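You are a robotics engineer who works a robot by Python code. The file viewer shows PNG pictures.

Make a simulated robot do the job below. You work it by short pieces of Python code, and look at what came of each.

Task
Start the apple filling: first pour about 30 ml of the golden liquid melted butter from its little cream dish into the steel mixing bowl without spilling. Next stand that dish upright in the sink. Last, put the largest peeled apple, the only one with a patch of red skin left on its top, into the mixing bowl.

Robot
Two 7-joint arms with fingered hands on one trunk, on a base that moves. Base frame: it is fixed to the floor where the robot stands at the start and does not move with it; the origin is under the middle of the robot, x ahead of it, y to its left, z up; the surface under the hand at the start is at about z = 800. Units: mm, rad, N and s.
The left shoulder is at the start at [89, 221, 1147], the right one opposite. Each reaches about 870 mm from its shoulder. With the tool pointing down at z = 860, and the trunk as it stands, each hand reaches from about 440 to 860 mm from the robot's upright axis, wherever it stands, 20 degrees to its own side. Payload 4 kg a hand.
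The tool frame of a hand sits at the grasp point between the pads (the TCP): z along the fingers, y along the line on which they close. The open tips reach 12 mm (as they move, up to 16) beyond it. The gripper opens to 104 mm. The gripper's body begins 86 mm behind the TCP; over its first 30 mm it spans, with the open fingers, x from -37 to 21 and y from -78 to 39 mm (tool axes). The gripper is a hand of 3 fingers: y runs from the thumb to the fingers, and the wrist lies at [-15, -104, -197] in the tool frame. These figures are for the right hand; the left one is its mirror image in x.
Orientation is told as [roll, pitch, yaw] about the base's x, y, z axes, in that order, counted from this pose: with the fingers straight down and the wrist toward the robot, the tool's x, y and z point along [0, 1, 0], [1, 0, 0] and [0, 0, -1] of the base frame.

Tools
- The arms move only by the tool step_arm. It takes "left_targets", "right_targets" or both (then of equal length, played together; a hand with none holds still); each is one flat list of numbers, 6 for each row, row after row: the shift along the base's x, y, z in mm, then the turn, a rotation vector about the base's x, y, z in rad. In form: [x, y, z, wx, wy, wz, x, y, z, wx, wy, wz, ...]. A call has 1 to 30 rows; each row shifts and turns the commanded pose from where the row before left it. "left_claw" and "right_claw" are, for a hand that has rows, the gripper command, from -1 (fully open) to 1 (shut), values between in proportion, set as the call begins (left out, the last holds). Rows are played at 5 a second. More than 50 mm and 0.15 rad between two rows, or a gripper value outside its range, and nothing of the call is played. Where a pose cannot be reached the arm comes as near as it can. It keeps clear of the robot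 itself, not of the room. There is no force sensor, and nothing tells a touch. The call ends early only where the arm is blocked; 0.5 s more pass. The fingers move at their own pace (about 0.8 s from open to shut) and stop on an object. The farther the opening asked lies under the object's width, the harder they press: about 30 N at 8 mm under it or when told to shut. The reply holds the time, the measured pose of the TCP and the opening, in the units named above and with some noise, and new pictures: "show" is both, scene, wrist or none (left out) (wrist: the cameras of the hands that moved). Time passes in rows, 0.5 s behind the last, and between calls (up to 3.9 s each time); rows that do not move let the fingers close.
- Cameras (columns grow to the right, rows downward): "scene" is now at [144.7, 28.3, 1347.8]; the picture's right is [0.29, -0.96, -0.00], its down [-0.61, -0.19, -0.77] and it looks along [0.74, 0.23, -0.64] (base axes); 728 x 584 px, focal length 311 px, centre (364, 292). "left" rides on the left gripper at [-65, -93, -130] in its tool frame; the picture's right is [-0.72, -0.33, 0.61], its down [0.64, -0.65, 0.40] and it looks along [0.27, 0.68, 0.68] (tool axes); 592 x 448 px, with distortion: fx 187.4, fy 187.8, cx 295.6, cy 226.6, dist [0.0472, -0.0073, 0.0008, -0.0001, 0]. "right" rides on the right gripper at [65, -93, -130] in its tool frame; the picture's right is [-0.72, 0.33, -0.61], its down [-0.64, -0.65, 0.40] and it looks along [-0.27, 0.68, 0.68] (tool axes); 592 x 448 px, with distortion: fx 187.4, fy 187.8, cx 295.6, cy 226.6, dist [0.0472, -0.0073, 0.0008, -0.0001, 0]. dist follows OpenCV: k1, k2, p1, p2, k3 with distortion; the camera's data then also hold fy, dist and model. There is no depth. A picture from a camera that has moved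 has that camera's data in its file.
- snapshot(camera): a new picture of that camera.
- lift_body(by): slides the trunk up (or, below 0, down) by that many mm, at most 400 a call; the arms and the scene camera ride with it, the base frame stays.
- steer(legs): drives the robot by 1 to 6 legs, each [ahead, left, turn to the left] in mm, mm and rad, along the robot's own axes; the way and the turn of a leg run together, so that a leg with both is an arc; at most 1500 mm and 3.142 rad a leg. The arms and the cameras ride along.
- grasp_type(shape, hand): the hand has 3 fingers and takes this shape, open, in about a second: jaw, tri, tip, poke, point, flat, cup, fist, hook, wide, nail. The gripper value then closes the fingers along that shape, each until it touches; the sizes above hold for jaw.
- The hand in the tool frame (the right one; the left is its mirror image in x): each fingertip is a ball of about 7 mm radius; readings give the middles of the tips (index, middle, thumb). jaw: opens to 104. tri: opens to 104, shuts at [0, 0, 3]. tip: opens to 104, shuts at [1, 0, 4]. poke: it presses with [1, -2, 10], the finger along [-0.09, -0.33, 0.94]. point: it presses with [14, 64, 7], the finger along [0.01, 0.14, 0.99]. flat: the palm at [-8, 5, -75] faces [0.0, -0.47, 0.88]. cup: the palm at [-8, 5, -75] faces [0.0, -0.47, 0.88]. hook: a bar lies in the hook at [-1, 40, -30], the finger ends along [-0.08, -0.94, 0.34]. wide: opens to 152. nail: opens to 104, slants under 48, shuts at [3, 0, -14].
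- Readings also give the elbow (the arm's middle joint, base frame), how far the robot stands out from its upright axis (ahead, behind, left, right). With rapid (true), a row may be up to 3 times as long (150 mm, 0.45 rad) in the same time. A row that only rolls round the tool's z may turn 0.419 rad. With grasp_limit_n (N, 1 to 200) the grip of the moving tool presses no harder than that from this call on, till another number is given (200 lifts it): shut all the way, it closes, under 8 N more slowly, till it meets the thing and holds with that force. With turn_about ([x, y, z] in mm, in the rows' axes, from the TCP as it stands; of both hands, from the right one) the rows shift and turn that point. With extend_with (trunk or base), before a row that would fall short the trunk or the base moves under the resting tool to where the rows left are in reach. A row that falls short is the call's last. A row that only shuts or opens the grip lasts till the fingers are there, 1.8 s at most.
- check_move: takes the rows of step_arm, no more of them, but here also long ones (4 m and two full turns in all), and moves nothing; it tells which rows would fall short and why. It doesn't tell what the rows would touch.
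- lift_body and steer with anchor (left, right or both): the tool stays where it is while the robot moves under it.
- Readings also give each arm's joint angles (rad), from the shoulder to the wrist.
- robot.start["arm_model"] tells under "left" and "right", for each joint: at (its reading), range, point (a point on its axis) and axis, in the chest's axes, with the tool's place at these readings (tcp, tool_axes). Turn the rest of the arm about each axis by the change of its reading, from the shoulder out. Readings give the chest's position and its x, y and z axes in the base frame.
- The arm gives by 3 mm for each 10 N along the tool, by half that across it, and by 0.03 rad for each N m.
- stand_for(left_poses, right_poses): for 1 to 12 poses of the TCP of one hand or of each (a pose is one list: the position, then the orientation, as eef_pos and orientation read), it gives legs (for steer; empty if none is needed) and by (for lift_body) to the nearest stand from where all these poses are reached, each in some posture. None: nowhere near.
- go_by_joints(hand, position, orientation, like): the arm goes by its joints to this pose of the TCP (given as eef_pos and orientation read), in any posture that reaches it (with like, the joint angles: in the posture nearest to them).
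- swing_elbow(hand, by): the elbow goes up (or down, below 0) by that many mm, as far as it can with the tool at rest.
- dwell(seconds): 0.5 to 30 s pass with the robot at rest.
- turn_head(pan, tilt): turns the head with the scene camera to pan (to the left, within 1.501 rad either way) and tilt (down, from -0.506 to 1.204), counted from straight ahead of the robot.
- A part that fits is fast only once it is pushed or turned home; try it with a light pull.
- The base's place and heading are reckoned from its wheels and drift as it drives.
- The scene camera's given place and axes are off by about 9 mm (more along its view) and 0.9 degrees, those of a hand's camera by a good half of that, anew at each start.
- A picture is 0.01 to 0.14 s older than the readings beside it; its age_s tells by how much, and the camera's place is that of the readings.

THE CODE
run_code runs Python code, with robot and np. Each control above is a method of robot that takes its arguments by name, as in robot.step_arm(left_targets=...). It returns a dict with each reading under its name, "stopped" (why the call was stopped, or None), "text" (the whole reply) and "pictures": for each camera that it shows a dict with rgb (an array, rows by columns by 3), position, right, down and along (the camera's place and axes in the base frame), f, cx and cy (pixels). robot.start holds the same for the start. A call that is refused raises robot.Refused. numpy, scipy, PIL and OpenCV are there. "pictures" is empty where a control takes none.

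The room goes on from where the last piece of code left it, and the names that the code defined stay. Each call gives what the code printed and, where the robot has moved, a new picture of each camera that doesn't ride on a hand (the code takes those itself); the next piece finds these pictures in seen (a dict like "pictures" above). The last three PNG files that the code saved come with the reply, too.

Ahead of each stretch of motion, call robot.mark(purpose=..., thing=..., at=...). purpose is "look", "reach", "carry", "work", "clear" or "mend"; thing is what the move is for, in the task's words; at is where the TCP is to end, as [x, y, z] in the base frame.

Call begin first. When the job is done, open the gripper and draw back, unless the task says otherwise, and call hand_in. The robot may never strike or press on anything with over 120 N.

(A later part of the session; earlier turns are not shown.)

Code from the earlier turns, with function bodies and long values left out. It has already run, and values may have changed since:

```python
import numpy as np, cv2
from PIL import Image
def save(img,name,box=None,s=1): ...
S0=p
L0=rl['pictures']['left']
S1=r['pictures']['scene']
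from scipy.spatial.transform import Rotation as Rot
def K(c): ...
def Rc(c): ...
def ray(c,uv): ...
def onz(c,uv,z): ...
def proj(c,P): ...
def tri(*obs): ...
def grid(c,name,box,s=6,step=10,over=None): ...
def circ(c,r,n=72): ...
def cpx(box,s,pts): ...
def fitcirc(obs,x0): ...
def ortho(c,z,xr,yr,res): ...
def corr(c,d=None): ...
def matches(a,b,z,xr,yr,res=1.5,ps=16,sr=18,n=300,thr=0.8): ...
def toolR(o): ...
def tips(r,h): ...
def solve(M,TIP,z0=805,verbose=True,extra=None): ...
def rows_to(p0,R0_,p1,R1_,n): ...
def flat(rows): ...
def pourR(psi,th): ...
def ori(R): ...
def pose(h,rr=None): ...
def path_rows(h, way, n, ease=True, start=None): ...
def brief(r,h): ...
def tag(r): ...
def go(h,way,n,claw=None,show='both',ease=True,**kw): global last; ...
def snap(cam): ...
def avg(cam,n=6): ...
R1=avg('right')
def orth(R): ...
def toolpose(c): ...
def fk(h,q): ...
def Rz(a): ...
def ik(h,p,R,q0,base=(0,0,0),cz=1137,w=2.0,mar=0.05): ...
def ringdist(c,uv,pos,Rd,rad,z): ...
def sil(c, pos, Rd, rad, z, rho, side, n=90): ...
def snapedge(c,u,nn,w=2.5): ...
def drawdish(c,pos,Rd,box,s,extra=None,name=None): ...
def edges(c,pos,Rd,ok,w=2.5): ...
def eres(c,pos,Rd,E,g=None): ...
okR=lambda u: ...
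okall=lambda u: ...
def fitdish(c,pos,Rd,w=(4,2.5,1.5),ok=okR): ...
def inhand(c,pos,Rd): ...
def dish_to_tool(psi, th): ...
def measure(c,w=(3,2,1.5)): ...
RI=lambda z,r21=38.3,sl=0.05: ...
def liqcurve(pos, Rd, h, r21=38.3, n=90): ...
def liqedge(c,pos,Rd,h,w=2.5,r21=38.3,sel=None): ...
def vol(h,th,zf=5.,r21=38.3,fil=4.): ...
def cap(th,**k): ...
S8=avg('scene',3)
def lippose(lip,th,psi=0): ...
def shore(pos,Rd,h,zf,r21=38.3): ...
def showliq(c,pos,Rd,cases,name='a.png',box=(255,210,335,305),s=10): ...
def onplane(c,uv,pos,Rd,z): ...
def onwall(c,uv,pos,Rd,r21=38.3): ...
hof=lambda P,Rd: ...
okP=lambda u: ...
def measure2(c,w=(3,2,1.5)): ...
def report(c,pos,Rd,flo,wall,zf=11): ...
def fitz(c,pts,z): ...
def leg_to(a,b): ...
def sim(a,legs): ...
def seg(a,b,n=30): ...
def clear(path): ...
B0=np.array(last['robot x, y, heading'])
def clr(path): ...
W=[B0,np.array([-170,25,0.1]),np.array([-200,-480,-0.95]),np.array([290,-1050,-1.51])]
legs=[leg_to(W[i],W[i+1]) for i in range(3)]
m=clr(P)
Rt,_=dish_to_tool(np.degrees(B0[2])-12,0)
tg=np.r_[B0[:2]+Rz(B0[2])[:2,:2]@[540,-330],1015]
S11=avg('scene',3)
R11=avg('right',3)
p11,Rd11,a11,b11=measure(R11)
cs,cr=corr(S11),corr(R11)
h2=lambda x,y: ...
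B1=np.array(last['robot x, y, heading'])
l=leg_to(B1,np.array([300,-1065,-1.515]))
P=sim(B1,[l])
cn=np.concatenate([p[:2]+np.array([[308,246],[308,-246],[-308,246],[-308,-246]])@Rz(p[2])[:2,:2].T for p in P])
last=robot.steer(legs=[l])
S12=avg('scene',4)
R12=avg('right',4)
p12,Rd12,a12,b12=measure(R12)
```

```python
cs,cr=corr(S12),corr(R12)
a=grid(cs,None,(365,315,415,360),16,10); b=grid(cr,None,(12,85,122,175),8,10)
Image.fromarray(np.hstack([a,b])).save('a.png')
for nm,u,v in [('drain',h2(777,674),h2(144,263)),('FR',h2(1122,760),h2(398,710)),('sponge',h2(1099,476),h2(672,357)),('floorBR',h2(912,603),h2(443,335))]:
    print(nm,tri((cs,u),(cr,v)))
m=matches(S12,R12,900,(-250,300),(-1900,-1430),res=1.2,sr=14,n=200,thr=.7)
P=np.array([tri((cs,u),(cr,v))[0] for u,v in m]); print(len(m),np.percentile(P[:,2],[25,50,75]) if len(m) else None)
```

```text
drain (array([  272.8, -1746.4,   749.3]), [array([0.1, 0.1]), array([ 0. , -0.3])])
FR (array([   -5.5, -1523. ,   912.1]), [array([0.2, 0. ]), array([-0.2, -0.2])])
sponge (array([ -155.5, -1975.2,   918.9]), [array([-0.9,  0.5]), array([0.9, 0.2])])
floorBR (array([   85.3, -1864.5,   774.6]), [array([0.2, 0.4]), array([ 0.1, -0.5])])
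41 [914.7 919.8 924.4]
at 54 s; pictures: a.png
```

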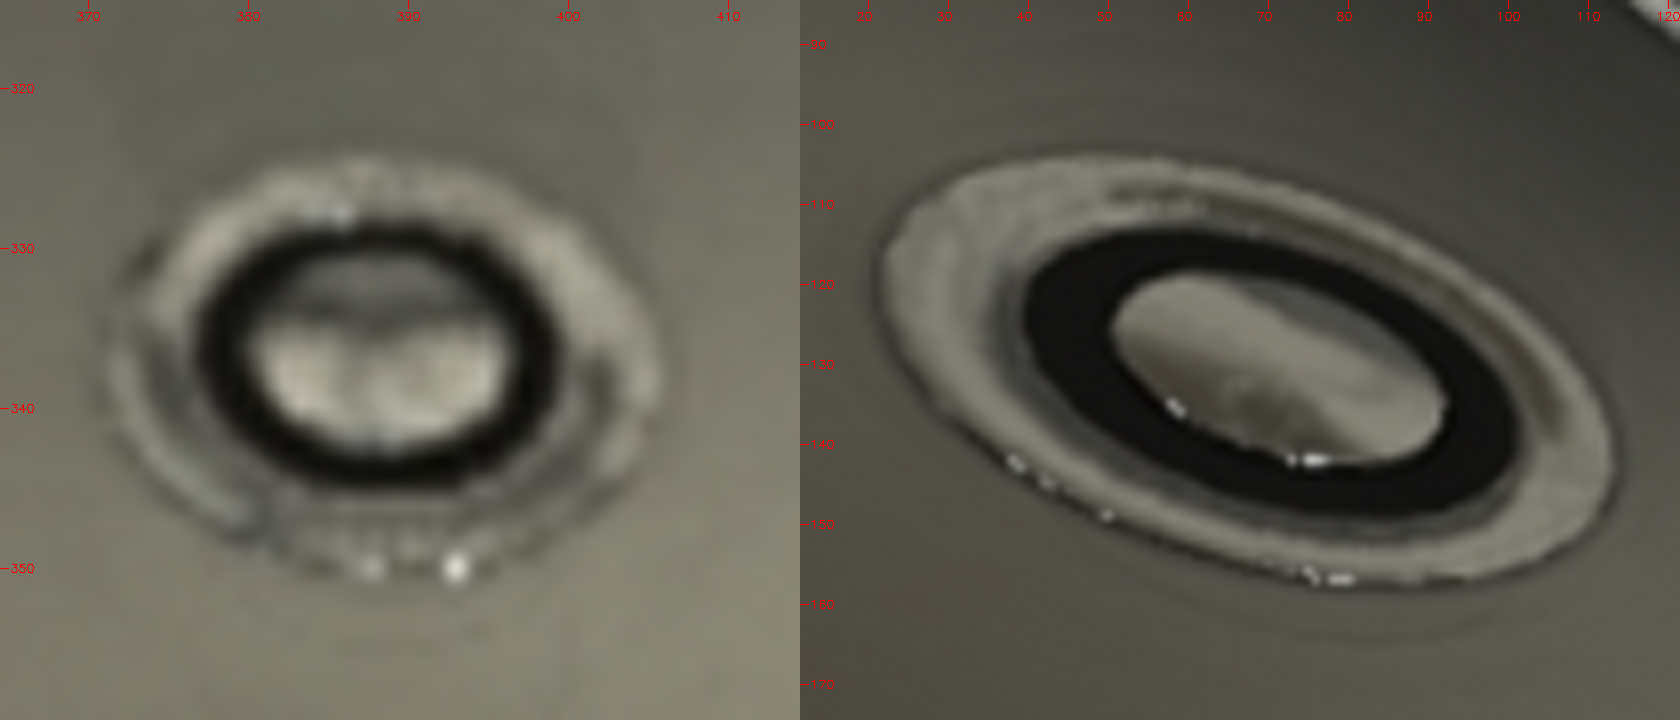

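```python
drS=cpx((365,315),16,[(108,360),(150,265),(250,185),(380,155),(500,180),(610,265),(662,370),(625,475),(520,555),(390,583),(260,548),(150,465)])
drR=cpx((12,85),8,[(877-800,280),(910-800,205),(990-800,163),(1100-800,153),(1250-800,180),(1400-800,243),(1540-800,340),(1615-800,460),(1580-800,545),(1450-800,590),(1300-800,585),(1120-800,525),(980-800,440),(900-800,355)])
print('drain',fitcirc([(cs,drS),(cr,drR)],[272,-1746,749,45]))
print('basin top',onz(cs,[h2(553,700),h2(600,738),h2(1000,727),h2(1052,690),h2(955,520),h2(900,497),h2(640,500),h2(595,530)],912).round(0).tolist())
print('floor edge',onz(cs,[h2(958,720),h2(912,615),h2(880,606),h2(650,610),h2(618,640),h2(610,730)],757).round(0).tolist())
print('spout',tri((cs,h2(795,397)),(corr(S11),h2(976,241))),onz(cs,h2(795,397),1125))
Rt,_=dish_to_tool(np.degrees(-1.525)-3,0)
way=[([70,-1680,1000],Rt),([150,-1728,945],Rt),([168,-1748,850],Rt)]
rows=path_rows('right',way,12)
t=robot.check_move(right_targets=flat(rows+[[0,0,-75,0,0,0]]))['text']; print(t)
B2=last['robot x, y, heading']; qq=np.array(last['right_joint angles'])
for p_,R_ in way+[([168,-1748,785],Rt)]:
    qq,e,pts=ik('right',p_,R_,qq,B2); print(round(e),qq.round(2),'elbow',pts[3].round(),'wrist',pts[5].round(),'cam',(np.array(p_)+R_@[65,-93,-130]).round())
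```

```text
drain (array([  271.9, -1745.6,   749.4,    44.3]), np.float64(2.07))
basin top [[485.0, -1560.0, 912.0], [433.0, -1521.0, 912.0], [86.0, -1552.0, 912.0], [27.0, -1596.0, 912.0], [56.0, -1871.0, 912.0], [117.0, -1922.0, 912.0], [461.0, -1897.0, 912.0], [506.0, -1827.0, 912.0]]
floor edge [[59.0, -1679.0, 757.0], [83.0, -1860.0, 757.0], [126.0, -1877.0, 757.0], [454.0, -1851.0, 757.0], [488.0, -1789.0, 757.0], [469.0, -1643.0, 757.0]]
spout (array([  273.7, -1743.8,  1125.5]), [array([ 0.1, -0.2]), array([-0.1,  0.1])]) [  273.803  -1744.2248  1125.    ]
every row is in reach
right fingertips at the last pose, as now bent (base frame): [[173.0, -1802.0, 768.0], [156.0, -1796.0, 769.0], [167.0, -1702.0, 771.0]]
0 [ 1.37  1.27 -1.21  1.85 -2.    1.28 -2.16] elbow [ -160. -1362.  1198.] wrist [   76. -1580.  1200.] cam [  149. -1590.  1124.]
0 [ 1.38  0.96 -1.28  1.61 -2.13  1.26 -2.08] elbow [  -91. -1423.  1164.] wrist [  156. -1628.  1145.] cam [  229. -1638.  1069.]
0 [ 1.27  0.81 -1.35  1.45 -2.27  1.13 -2.03] elbow [  -60. -1437.  1115.] wrist [  174. -1648.  1050.] cam [  247. -1658.   974.]
0 [ 1.19  0.74 -1.39  1.36 -2.36  1.04 -1.99] elbow [  -48. -1436.  1081.] wrist [  174. -1648.   985.] cam [  247. -1658.   909.]
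at 54 s; pictures: scene
```

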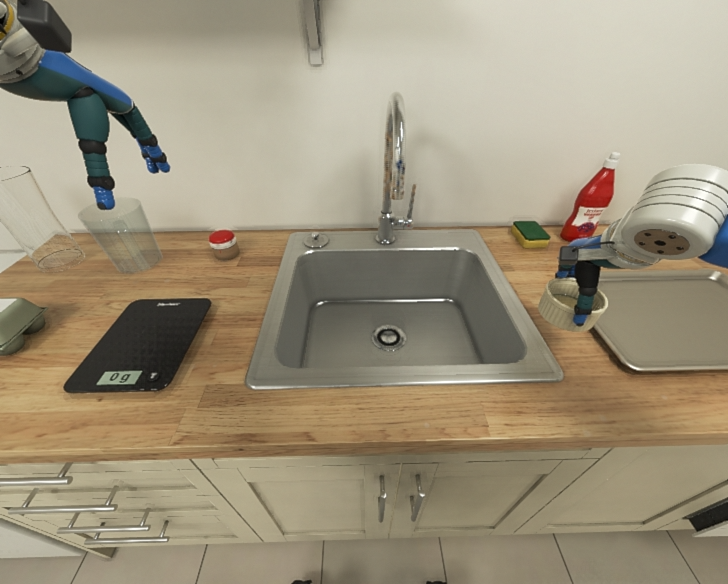

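```python
robot.mark(purpose='carry',thing='little cream dish into the sink',at=[163,-1732,786])
way=[([70,-1672,1000],Rt),([146,-1715,945],Rt),([163,-1732,830],Rt)]
pp=go('right',way,12,show=None)
S13=avg('scene',4); R13=avg('right',4)
p13,Rd13,a13,b13=measure(R13)
ov=[(circ((271.9,-1745.6,749.4),44.3),(255,0,0))]
grid(corr(S13),'a.png',(280,200,560,420),5,20,ov); grid(corr(R13),'b.png',(0,0,592,448),2,50,ov);
```

```text
t 57.2 stopped None [163.5, -1732.9, 828.5] [-0.104, 0.015, -1.581] gap 89.2 tips [[6.0, 52.8, 5.3], [-11.1, 46.8, 4.9], [1.0, -47.4, 3.3]] 
 q [1.218, 0.855, -1.344, 1.555, -2.335, 1.145, -1.962] elbow [-75.9, -1436.4, 1106.4] base [292.1, -1049.0, -1.525] chest [291.1, -1057.8, 1136.0]
in tool [ 0.9  1.  34.7] [-0.1264 -0.0222 -0.9917] tilt deg 1.45 [-0.024  0.007  1.   ] fit 0.25
at 57 s; pictures: scene, a.png, b.png
```

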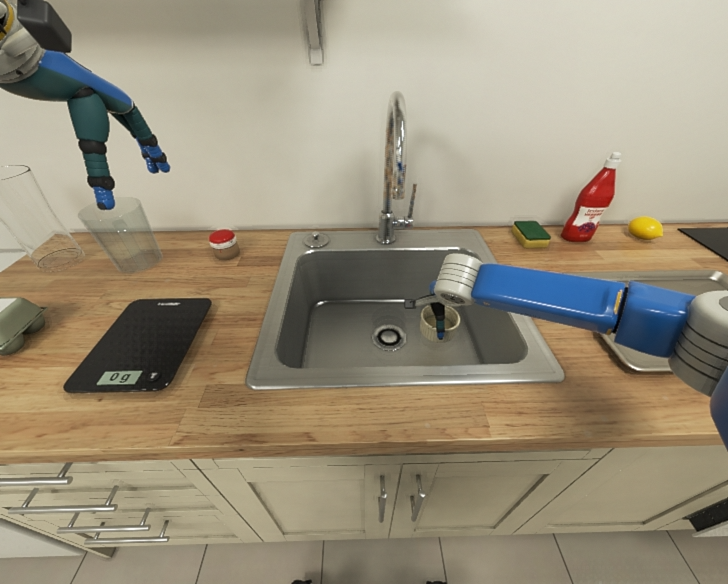

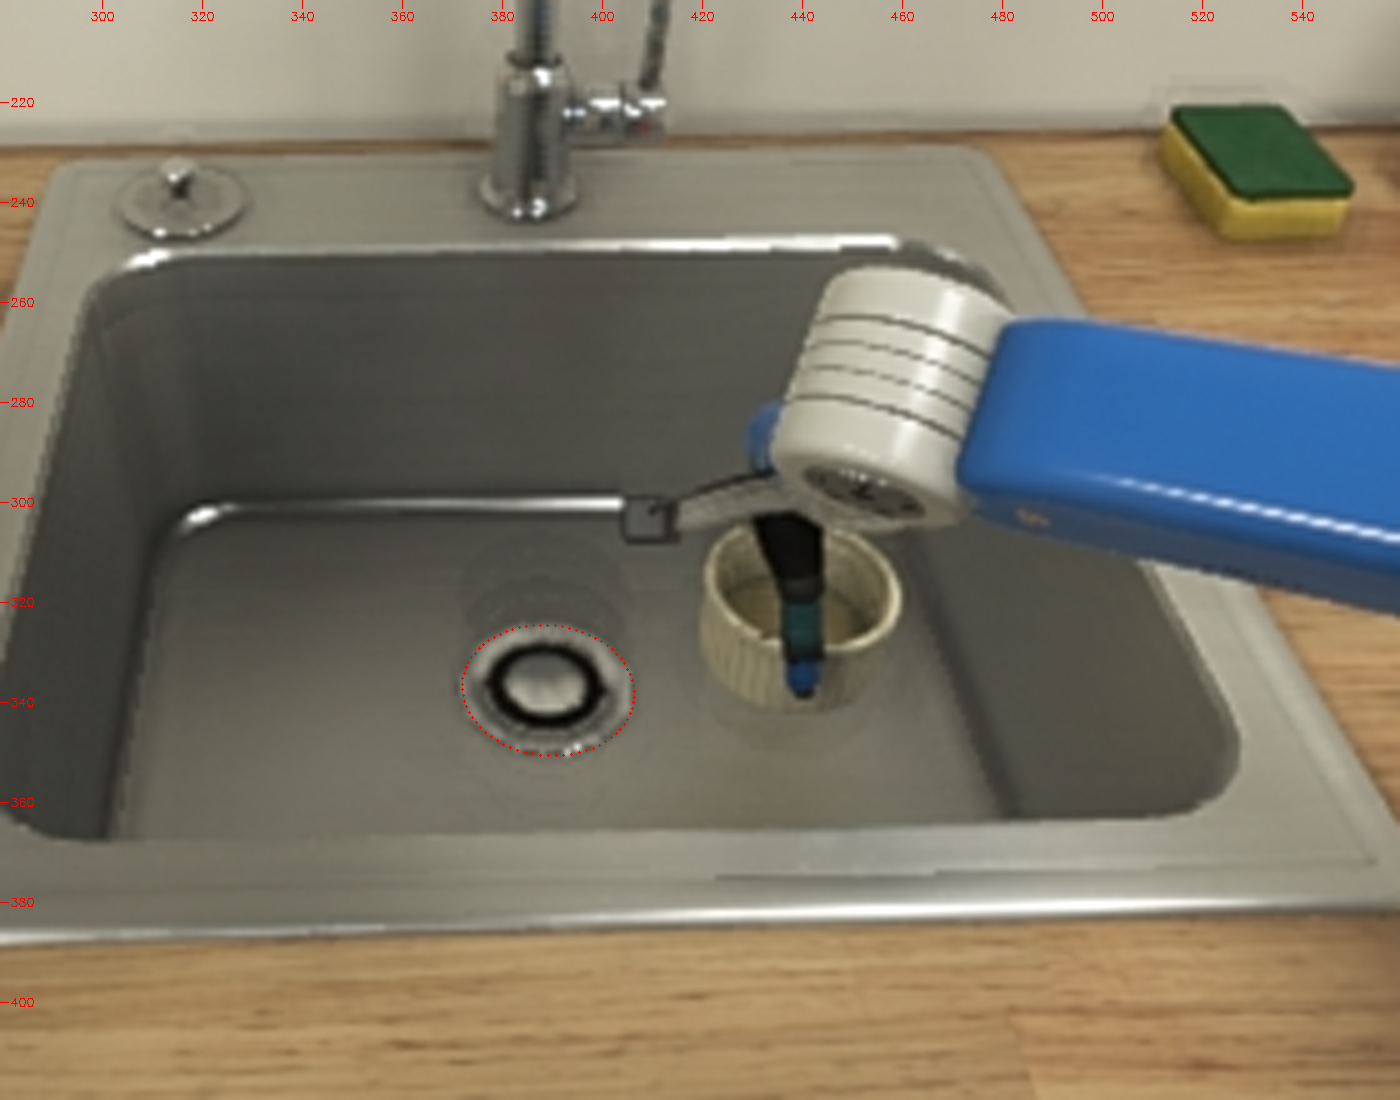

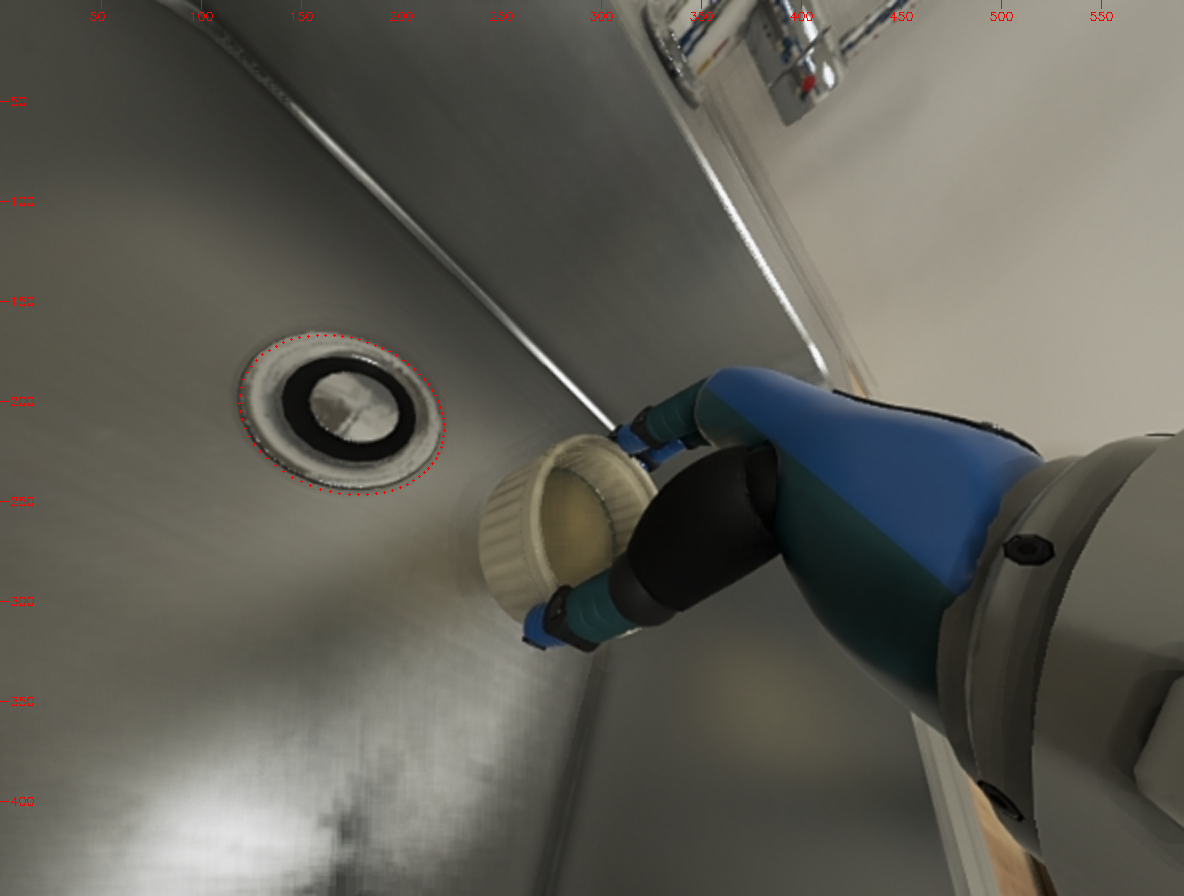

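```python
dr13=np.array([(238,398),(252,360),(285,338),(320,331),(370,341),(415,368),(443,415),(432,458),(400,482),(355,488),(300,474),(255,440)])/2-.25
print('drain',fitcirc([(cs,drS),(cr,drR),(corr(R13),dr13)],[272,-1746,749,45]),fitcirc([(cr,drR),(corr(R13),dr13)],[272,-1746,749,45]),'dish',p13)
pdt,Rdt=(a11+a12+a13)/3,orth(b11+b12+b13)
Rt,_=dish_to_tool(np.degrees(-1.525)-3,0)
p_,R_=pose('right'); dz=750.5-p13[2]; print(dz)
w=Rot.from_matrix(Rt@R_.T).as_rotvec()
fr=np.array([.2,.27,.2,.13,.09,.06,.05])
rows=[[0,0,dz*f]+list(w*f) for f in fr]
last=robot.step_arm(right_targets=flat(rows)); brief(last,'right')
R14=avg('right',4); S14=avg('scene',3)
p14,Rd14,a14,b14=measure(R14); print(p14,toolpose(R14)[0]-toolpose(R13)[0])
Image.fromarray(np.hstack([drawdish(corr(R13),p13,Rd13,(215,195,345,335),7),drawdish(corr(R14),p14,Rd14,(215,195,345,335),7)])).save('a.png')
grid(corr(S14),'b.png',(360,280,490,380),9,20);
```

```text
drain (array([  272.7, -1747.1,   747.9,    44.4]), np.float64(2.68)) (array([  274.4, -1749.3,   743.6,    45.1]), np.float64(2.59)) dish [  160.7217 -1732.7602   793.6835]
-43.183474236085544
t 59.1 stopped None [163.6, -1735.0, 786.7] [-0.122, 0.026, -1.583] gap 89.2 tips [[6.0, 52.8, 5.3], [-12.4, 47.5, 5.7], [0.2, -46.3, 4.1]] 
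 q [1.175, 0.799, -1.381, 1.484, -2.389, 1.101, -1.946] elbow [-65.6, -1437.8, 1084.6] base [292.1, -1049.1, -1.525] chest [291.2, -1057.8, 1136.0]
in tool [-0.3  1.8 35.5] [-0.1147 -0.0319 -0.9929] tilt deg 0.56 [0.009 0.005 1.   ] fit 0.23
[  158.5263 -1732.5844   751.4292] [ -0.1796   0.563  -41.6462]
at 59 s; pictures: scene, a.png, b.png
```

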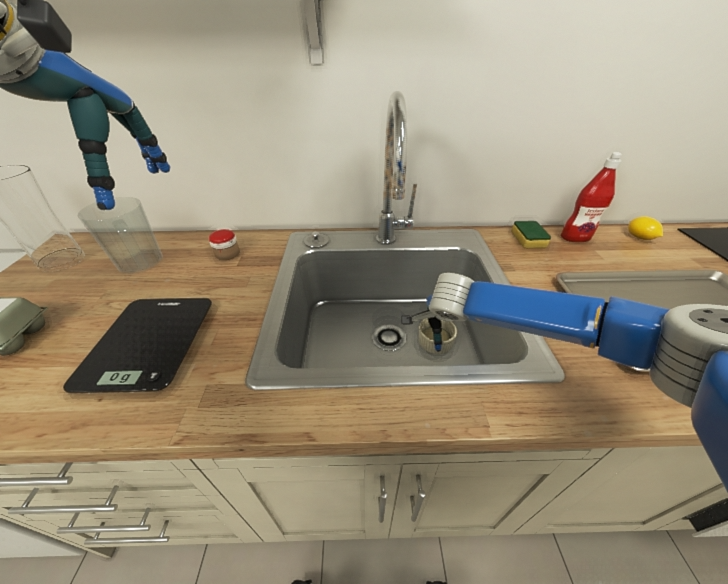

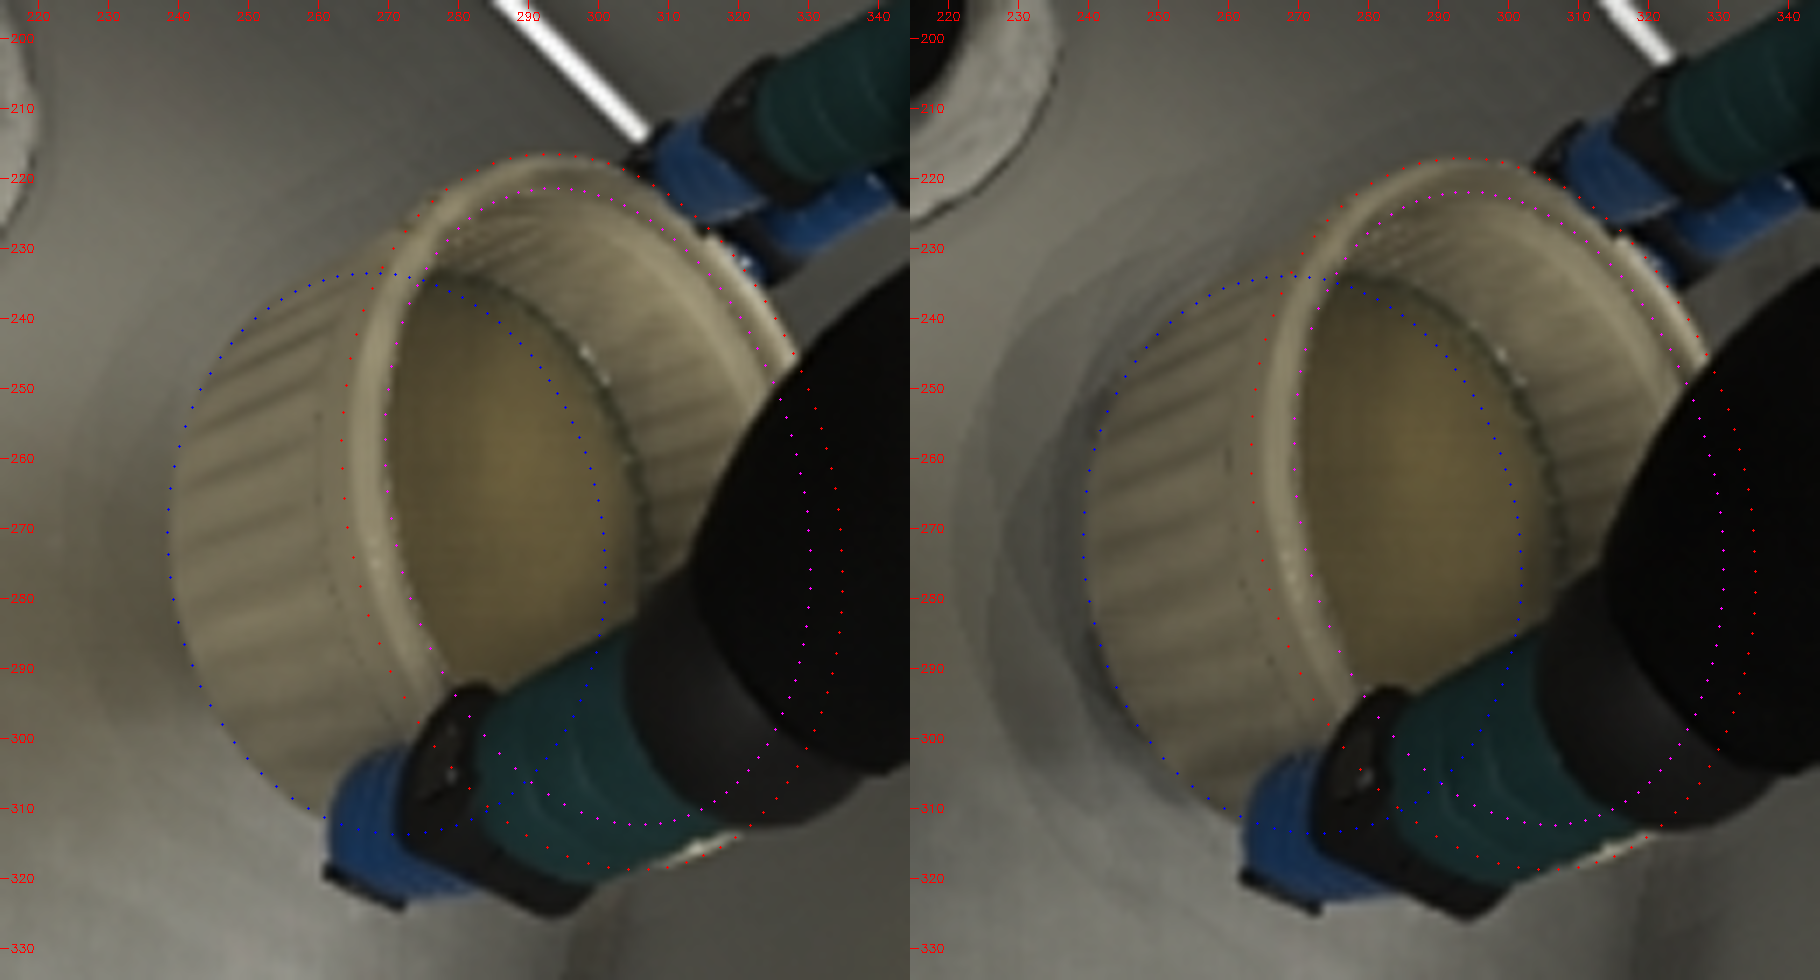

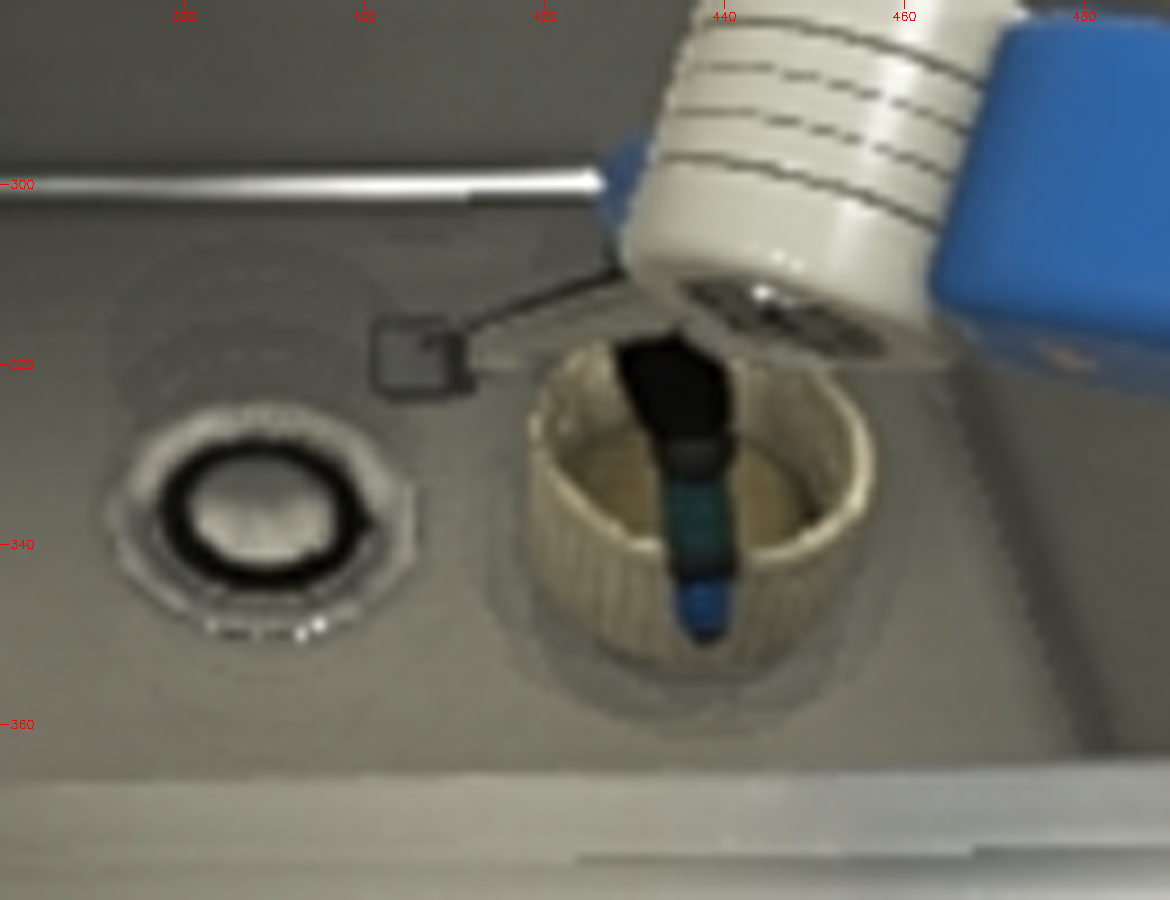

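```python
last=robot.step_arm(right_targets=flat([[0,0,-3,0,0,0]]*2)); brief(last,'right')
R15=avg('right',4); S15=avg('scene',3)
p15,Rd15,a15,b15=measure(R15); print(p15,toolpose(R15)[0]-toolpose(R14)[0])
def shift(a,b,box):
    A=cv2.cvtColor(a['rgb'],cv2.COLOR_RGB2GRAY).astype('f4'); B=cv2.cvtColor(b['rgb'],cv2.COLOR_RGB2GRAY).astype('f4')
    W_=np.array([[1,0,box[0]],[0,1,box[1]]],'f4'); cc,W_=cv2.findTransformECC(A[box[1]:box[3],box[0]:box[2]],B,W_,cv2.MOTION_TRANSLATION,(3,100,1e-5),None,1); return (W_[:,2]-box[:2]).round(2),round(cc,3)
for a,b in ((R13,R14),(R14,R15)): print('dish in wrist view',shift(a,b,(245,240,300,285)))
print('scene dish',shift(S14,S15,(444,325,460,350)),'scene camera box',shift(S14,S15,(398,312,412,326)),'drain',shift(S14,S15,(372,328,402,352)))
print('drain in wrist',shift(R14,R15,(140,160,225,230)),proj(corr(R15),[273,-1747,747])-proj(corr(R14),[273,-1747,747]))
Image.fromarray(np.hstack([drawdish(corr(R14),p14,Rd14,(215,195,345,335),7),drawdish(corr(R15),p15,Rd15,(215,195,345,335),7)])).save('a.png')
```

```text
t 59.8 stopped None [162.9, -1733.1, 780.6] [-0.122, 0.026, -1.583] gap 89.3 tips [[5.8, 51.9, 5.7], [-11.2, 46.7, 5.1], [-0.7, -47.1, 4.5]] 
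 q [1.166, 0.794, -1.386, 1.477, -2.398, 1.093, -1.941] elbow [-63.3, -1434.5, 1078.9] base [292.1, -1049.1, -1.525] chest [291.2, -1057.8, 1136.0]
in tool [-0.4  1.7 35.5] [-0.1132 -0.0305 -0.9931] tilt deg 0.64 [0.011 0.002 1.   ] fit 0.21
[  158.3881 -1732.0964   742.8583] [-0.0044  0.3526 -8.6376]
dish in wrist view (array([0.33, 0.4 ]), 0.944)
dish in wrist view (array([ 0.1 , -0.11]), 0.986)
scene dish (array([-0.39,  1.89]), 0.97) scene camera box (array([-0.17,  2.29]), 0.921) drain (array([-0.01,  0.01]), 0.998)
drain in wrist (array([ 2.85, -2.94]), 0.985) [[ 3.703 -4.679]]
at 60 s; pictures: scene, a.png
```

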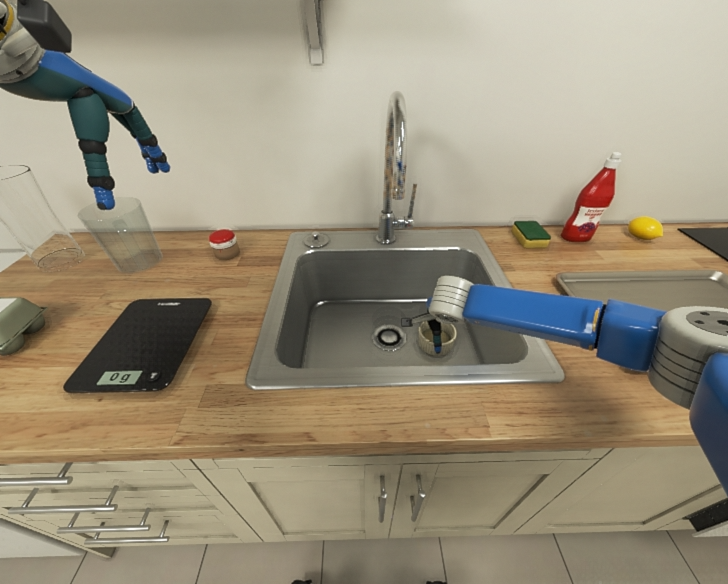

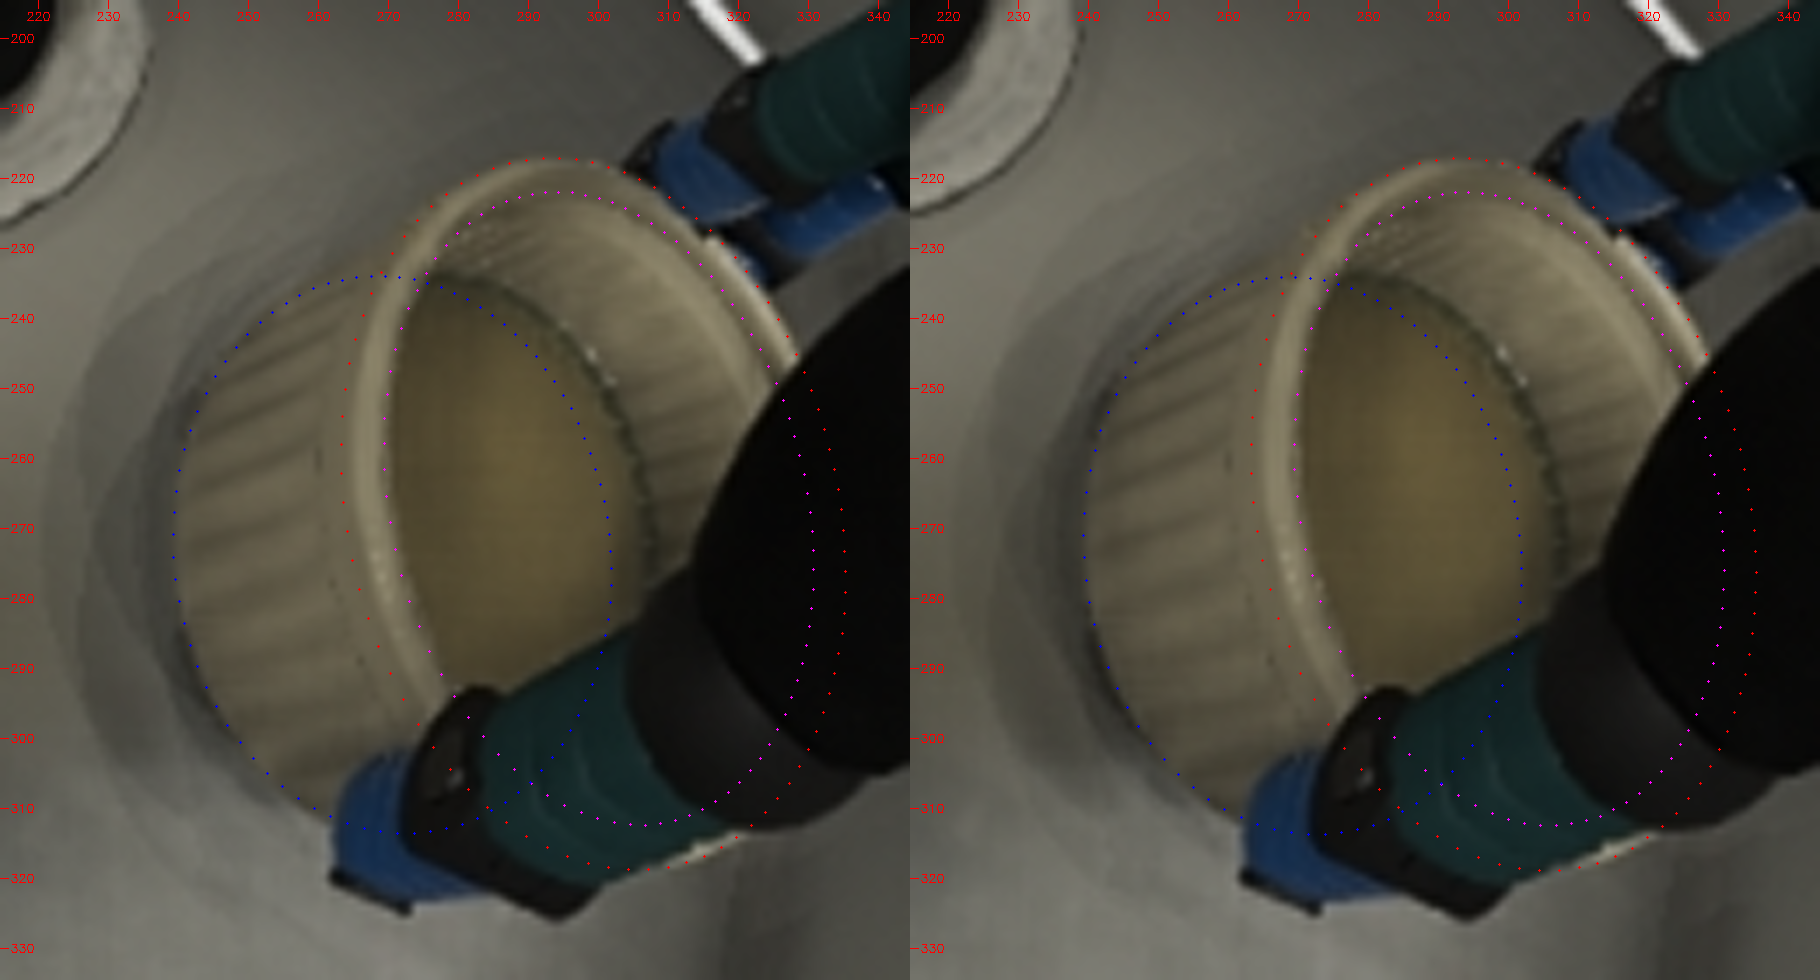

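```python
last=robot.step_arm(right_targets=flat([[0,0,-2.5,0,0,0]]*2)); brief(last,'right')
R16=avg('right',4); S16=avg('scene',3)
p16,Rd16,a16,b16=measure(R16); print(p16,toolpose(R16)[0]-toolpose(R15)[0])
print('dish in wrist view',shift(R15,R16,(245,240,300,285)))
print('scene dish',shift(S15,S16,(444,325,460,350)),'scene camera box',shift(S15,S16,(398,314,412,328)))
print('drain in wrist',shift(R15,R16,(140,160,225,230)))
Image.fromarray(np.hstack([drawdish(corr(R15),p15,Rd15,(215,195,345,335),7),drawdish(corr(R16),p16,Rd16,(215,195,345,335),7)])).save('a.png')
```

```text
t 60.4 stopped None [162.0, -1732.8, 775.4] [-0.124, 0.026, -1.583] gap 89.3 tips [[5.8, 51.9, 5.7], [-11.2, 46.7, 5.1], [-0.7, -47.1, 4.5]] 
 q [1.161, 0.787, -1.389, 1.466, -2.405, 1.086, -1.937] elbow [-62.7, -1438.5, 1077.1] base [292.1, -1049.1, -1.525] chest [291.2, -1057.8, 1136.1]
in tool [-0.8  1.6 35.3] [-0.1082 -0.0219 -0.9939] tilt deg 0.9 [ 0.015 -0.004  1.   ] fit 0.22
[  156.1332 -1732.7479   740.194 ] [-1.9183 -0.7265 -2.8291]
dish in wrist view (array([0.55, 0.47]), 0.969)
scene dish (array([-0.23,  1.01]), 0.959) scene camera box (array([-0.16,  1.42]), 0.882)
drain in wrist (array([ 1.67, -2.02]), 0.985)
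at 60 s; pictures: scene, a.png
```

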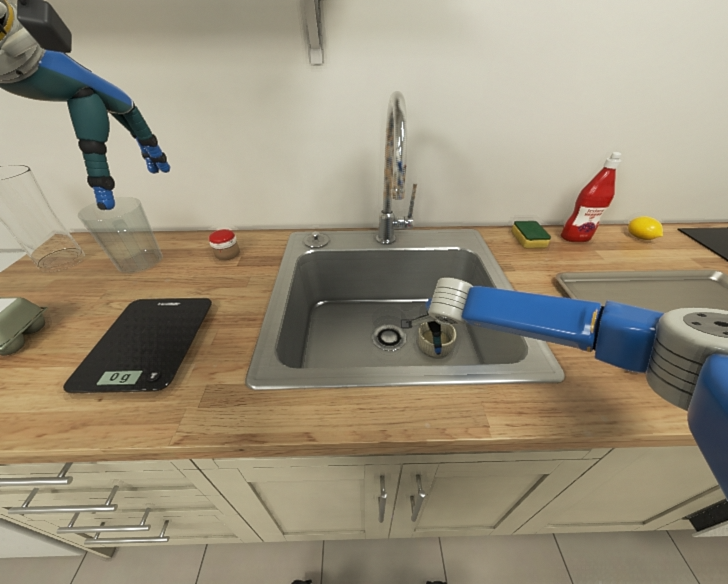

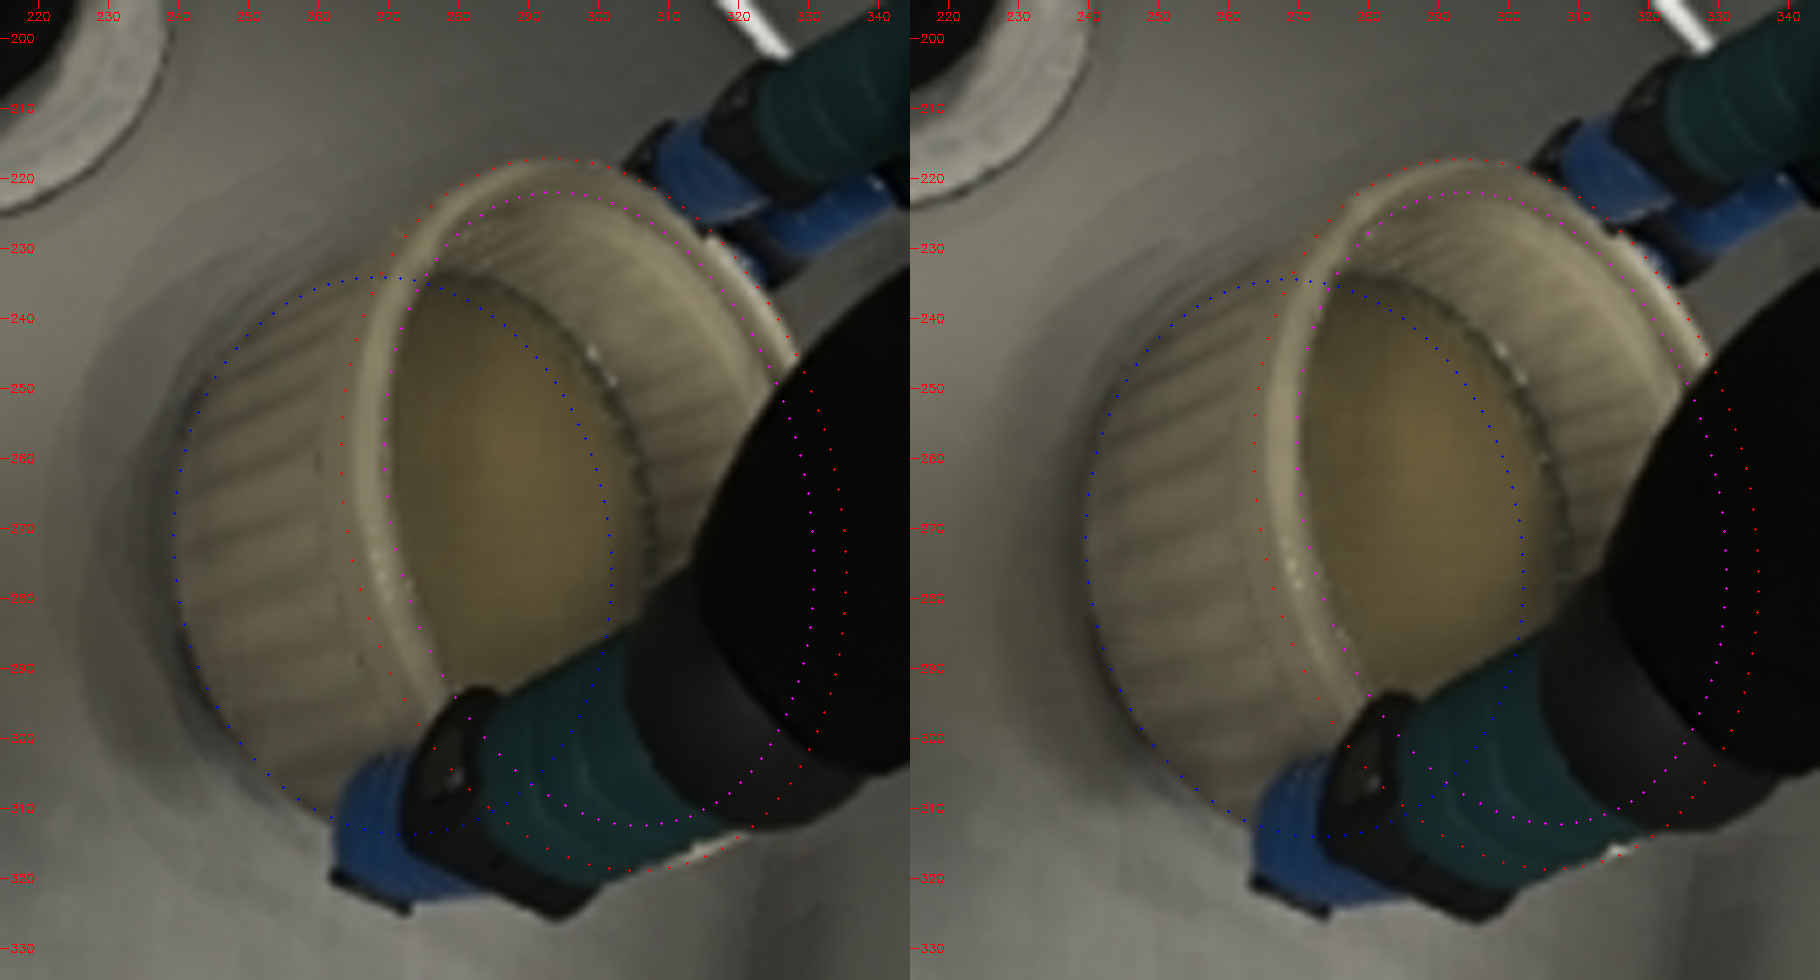

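```python
robot.mark(purpose='clear',thing='little cream dish in the sink',at=[60,-1620,1030])
last=robot.step_arm(right_targets=[0.]*6,right_claw=-1); brief(last,'right')
R17=avg('right',3); S17=avg('scene',3)
p17,Rd17,a17,b17=measure(R17); print(p17)
print('scene dish',shift(S16,S17,(444,325,460,350)))
Image.fromarray(np.hstack([drawdish(corr(R17),p17,Rd17,(215,195,345,350),6),grid(corr(S17),None,(390,280,480,373),10,20)])).save('a.png')
```

```text
t 62.6 stopped None [163.3, -1733.8, 774.6] [-0.124, 0.025, -1.582] gap 100.7 tips [[5.9, 54.5, 4.4], [-11.1, 58.7, 3.7], [-0.3, -59.8, 1.1]] 
 q [1.159, 0.785, -1.389, 1.464, -2.407, 1.084, -1.937] elbow [-62.7, -1438.5, 1077.1] base [292.1, -1049.0, -1.525] chest [291.3, -1057.4, 1136.1]
in tool [-1.1 -1.5 34.7] [-0.1089 -0.0386 -0.9933] tilt deg 1.12 [0.016 0.012 1.   ] fit 0.18
[  156.8382 -1727.9863   739.5075]
scene dish (array([0.28, 1.6 ]), 0.909)
at 63 s; pictures: scene, a.png
```

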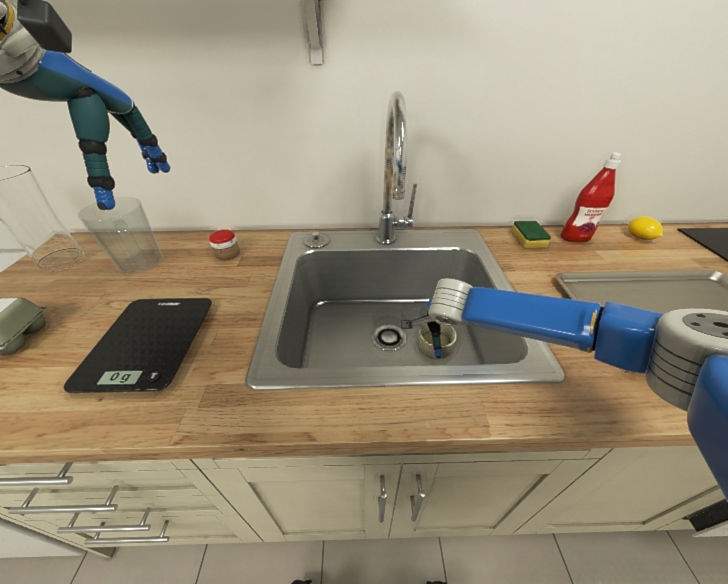

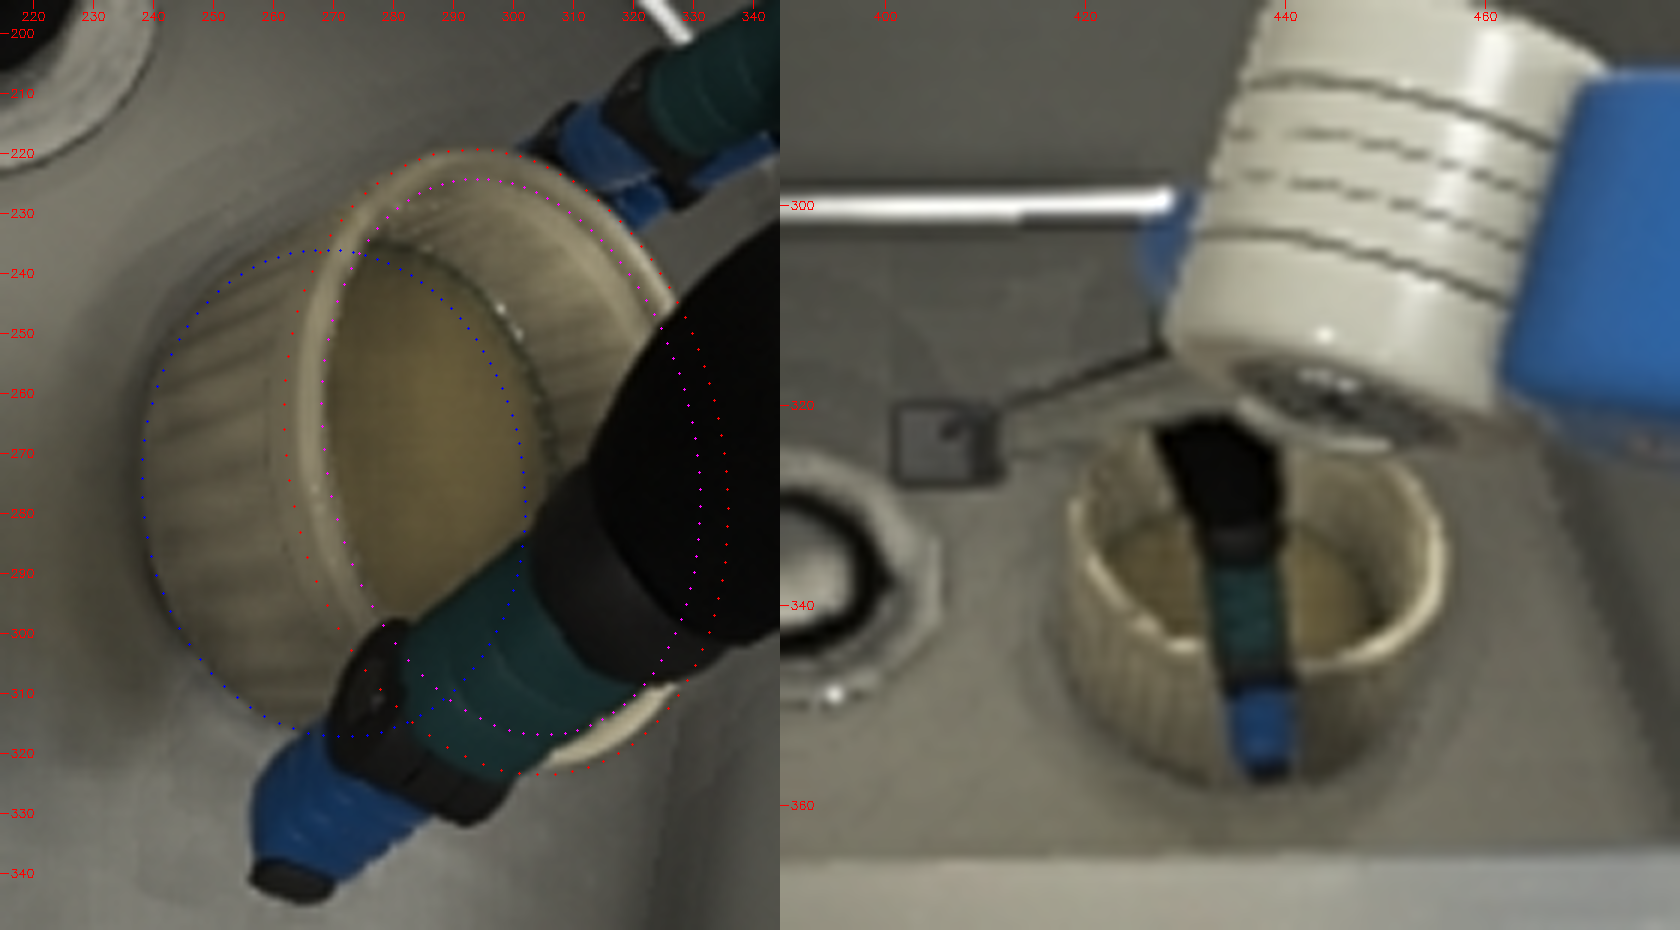

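```python
p_,R_=pose('right'); B2=np.array(last['robot x, y, heading'])
Rv=toolR([0,0,B2[2]])
tg=np.r_[B2[:2]+Rz(B2[2])[:2,:2]@[560,-230],1060]
way=[(p_+[0,0,45],R_),([152,-1718,930],Rv),(tg,Rv)]
print(tg, np.round(np.cumsum(path_rows('right',way,11),0)[:,:3]+p_))
pp=go('right',way,11,show=None)
S18=avg('scene',3)
grid(corr(S18),'a.png',(280,200,560,420),4,20)
ims=[grid(corr(S0),None,(145,240,245,325),8,10),grid(corr(S8),None,(52,212,166,309),7,10)]
ims2=[grid(corr(L0),None,(245,305,325,395),8,10),grid(corr(R1),None,(255,5,345,95),8,10)]
Image.fromarray(np.hstack([ims[0][:679],ims[1]])).save('b.png'); Image.fromarray(np.hstack(ims2)).save('c.png')
```

```text
[   87.9781 -1618.9423  1060.    ] [[  163. -1734.   788.]
 [  163. -1734.   811.]
 [  163. -1733.   842.]
 [  159. -1728.   880.]
 [  154. -1721.   920.]
 [  146. -1709.   955.]
 [  134. -1691.   988.]
 [  120. -1669.  1016.]
 [  106. -1648.  1037.]
 [   95. -1630.  1052.]
 [   88. -1619.  1060.]]
t 65.2 stopped None [87.2, -1617.2, 1060.3] [0.003, -0.003, -1.518] gap 99.5 tips [[5.8, 58.8, 2.0], [-11.1, 58.7, 3.7], [-0.3, -59.8, 1.1]] 
 q [1.388, 1.463, -1.066, 2.098, -1.829, 1.29, -2.117] elbow [-192.1, -1322.3, 1224.4] base [292.1, -1049.0, -1.525] chest [291.2, -1055.5, 1136.4]
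at 65 s; pictures: scene, a.png, b.png, c.png
```

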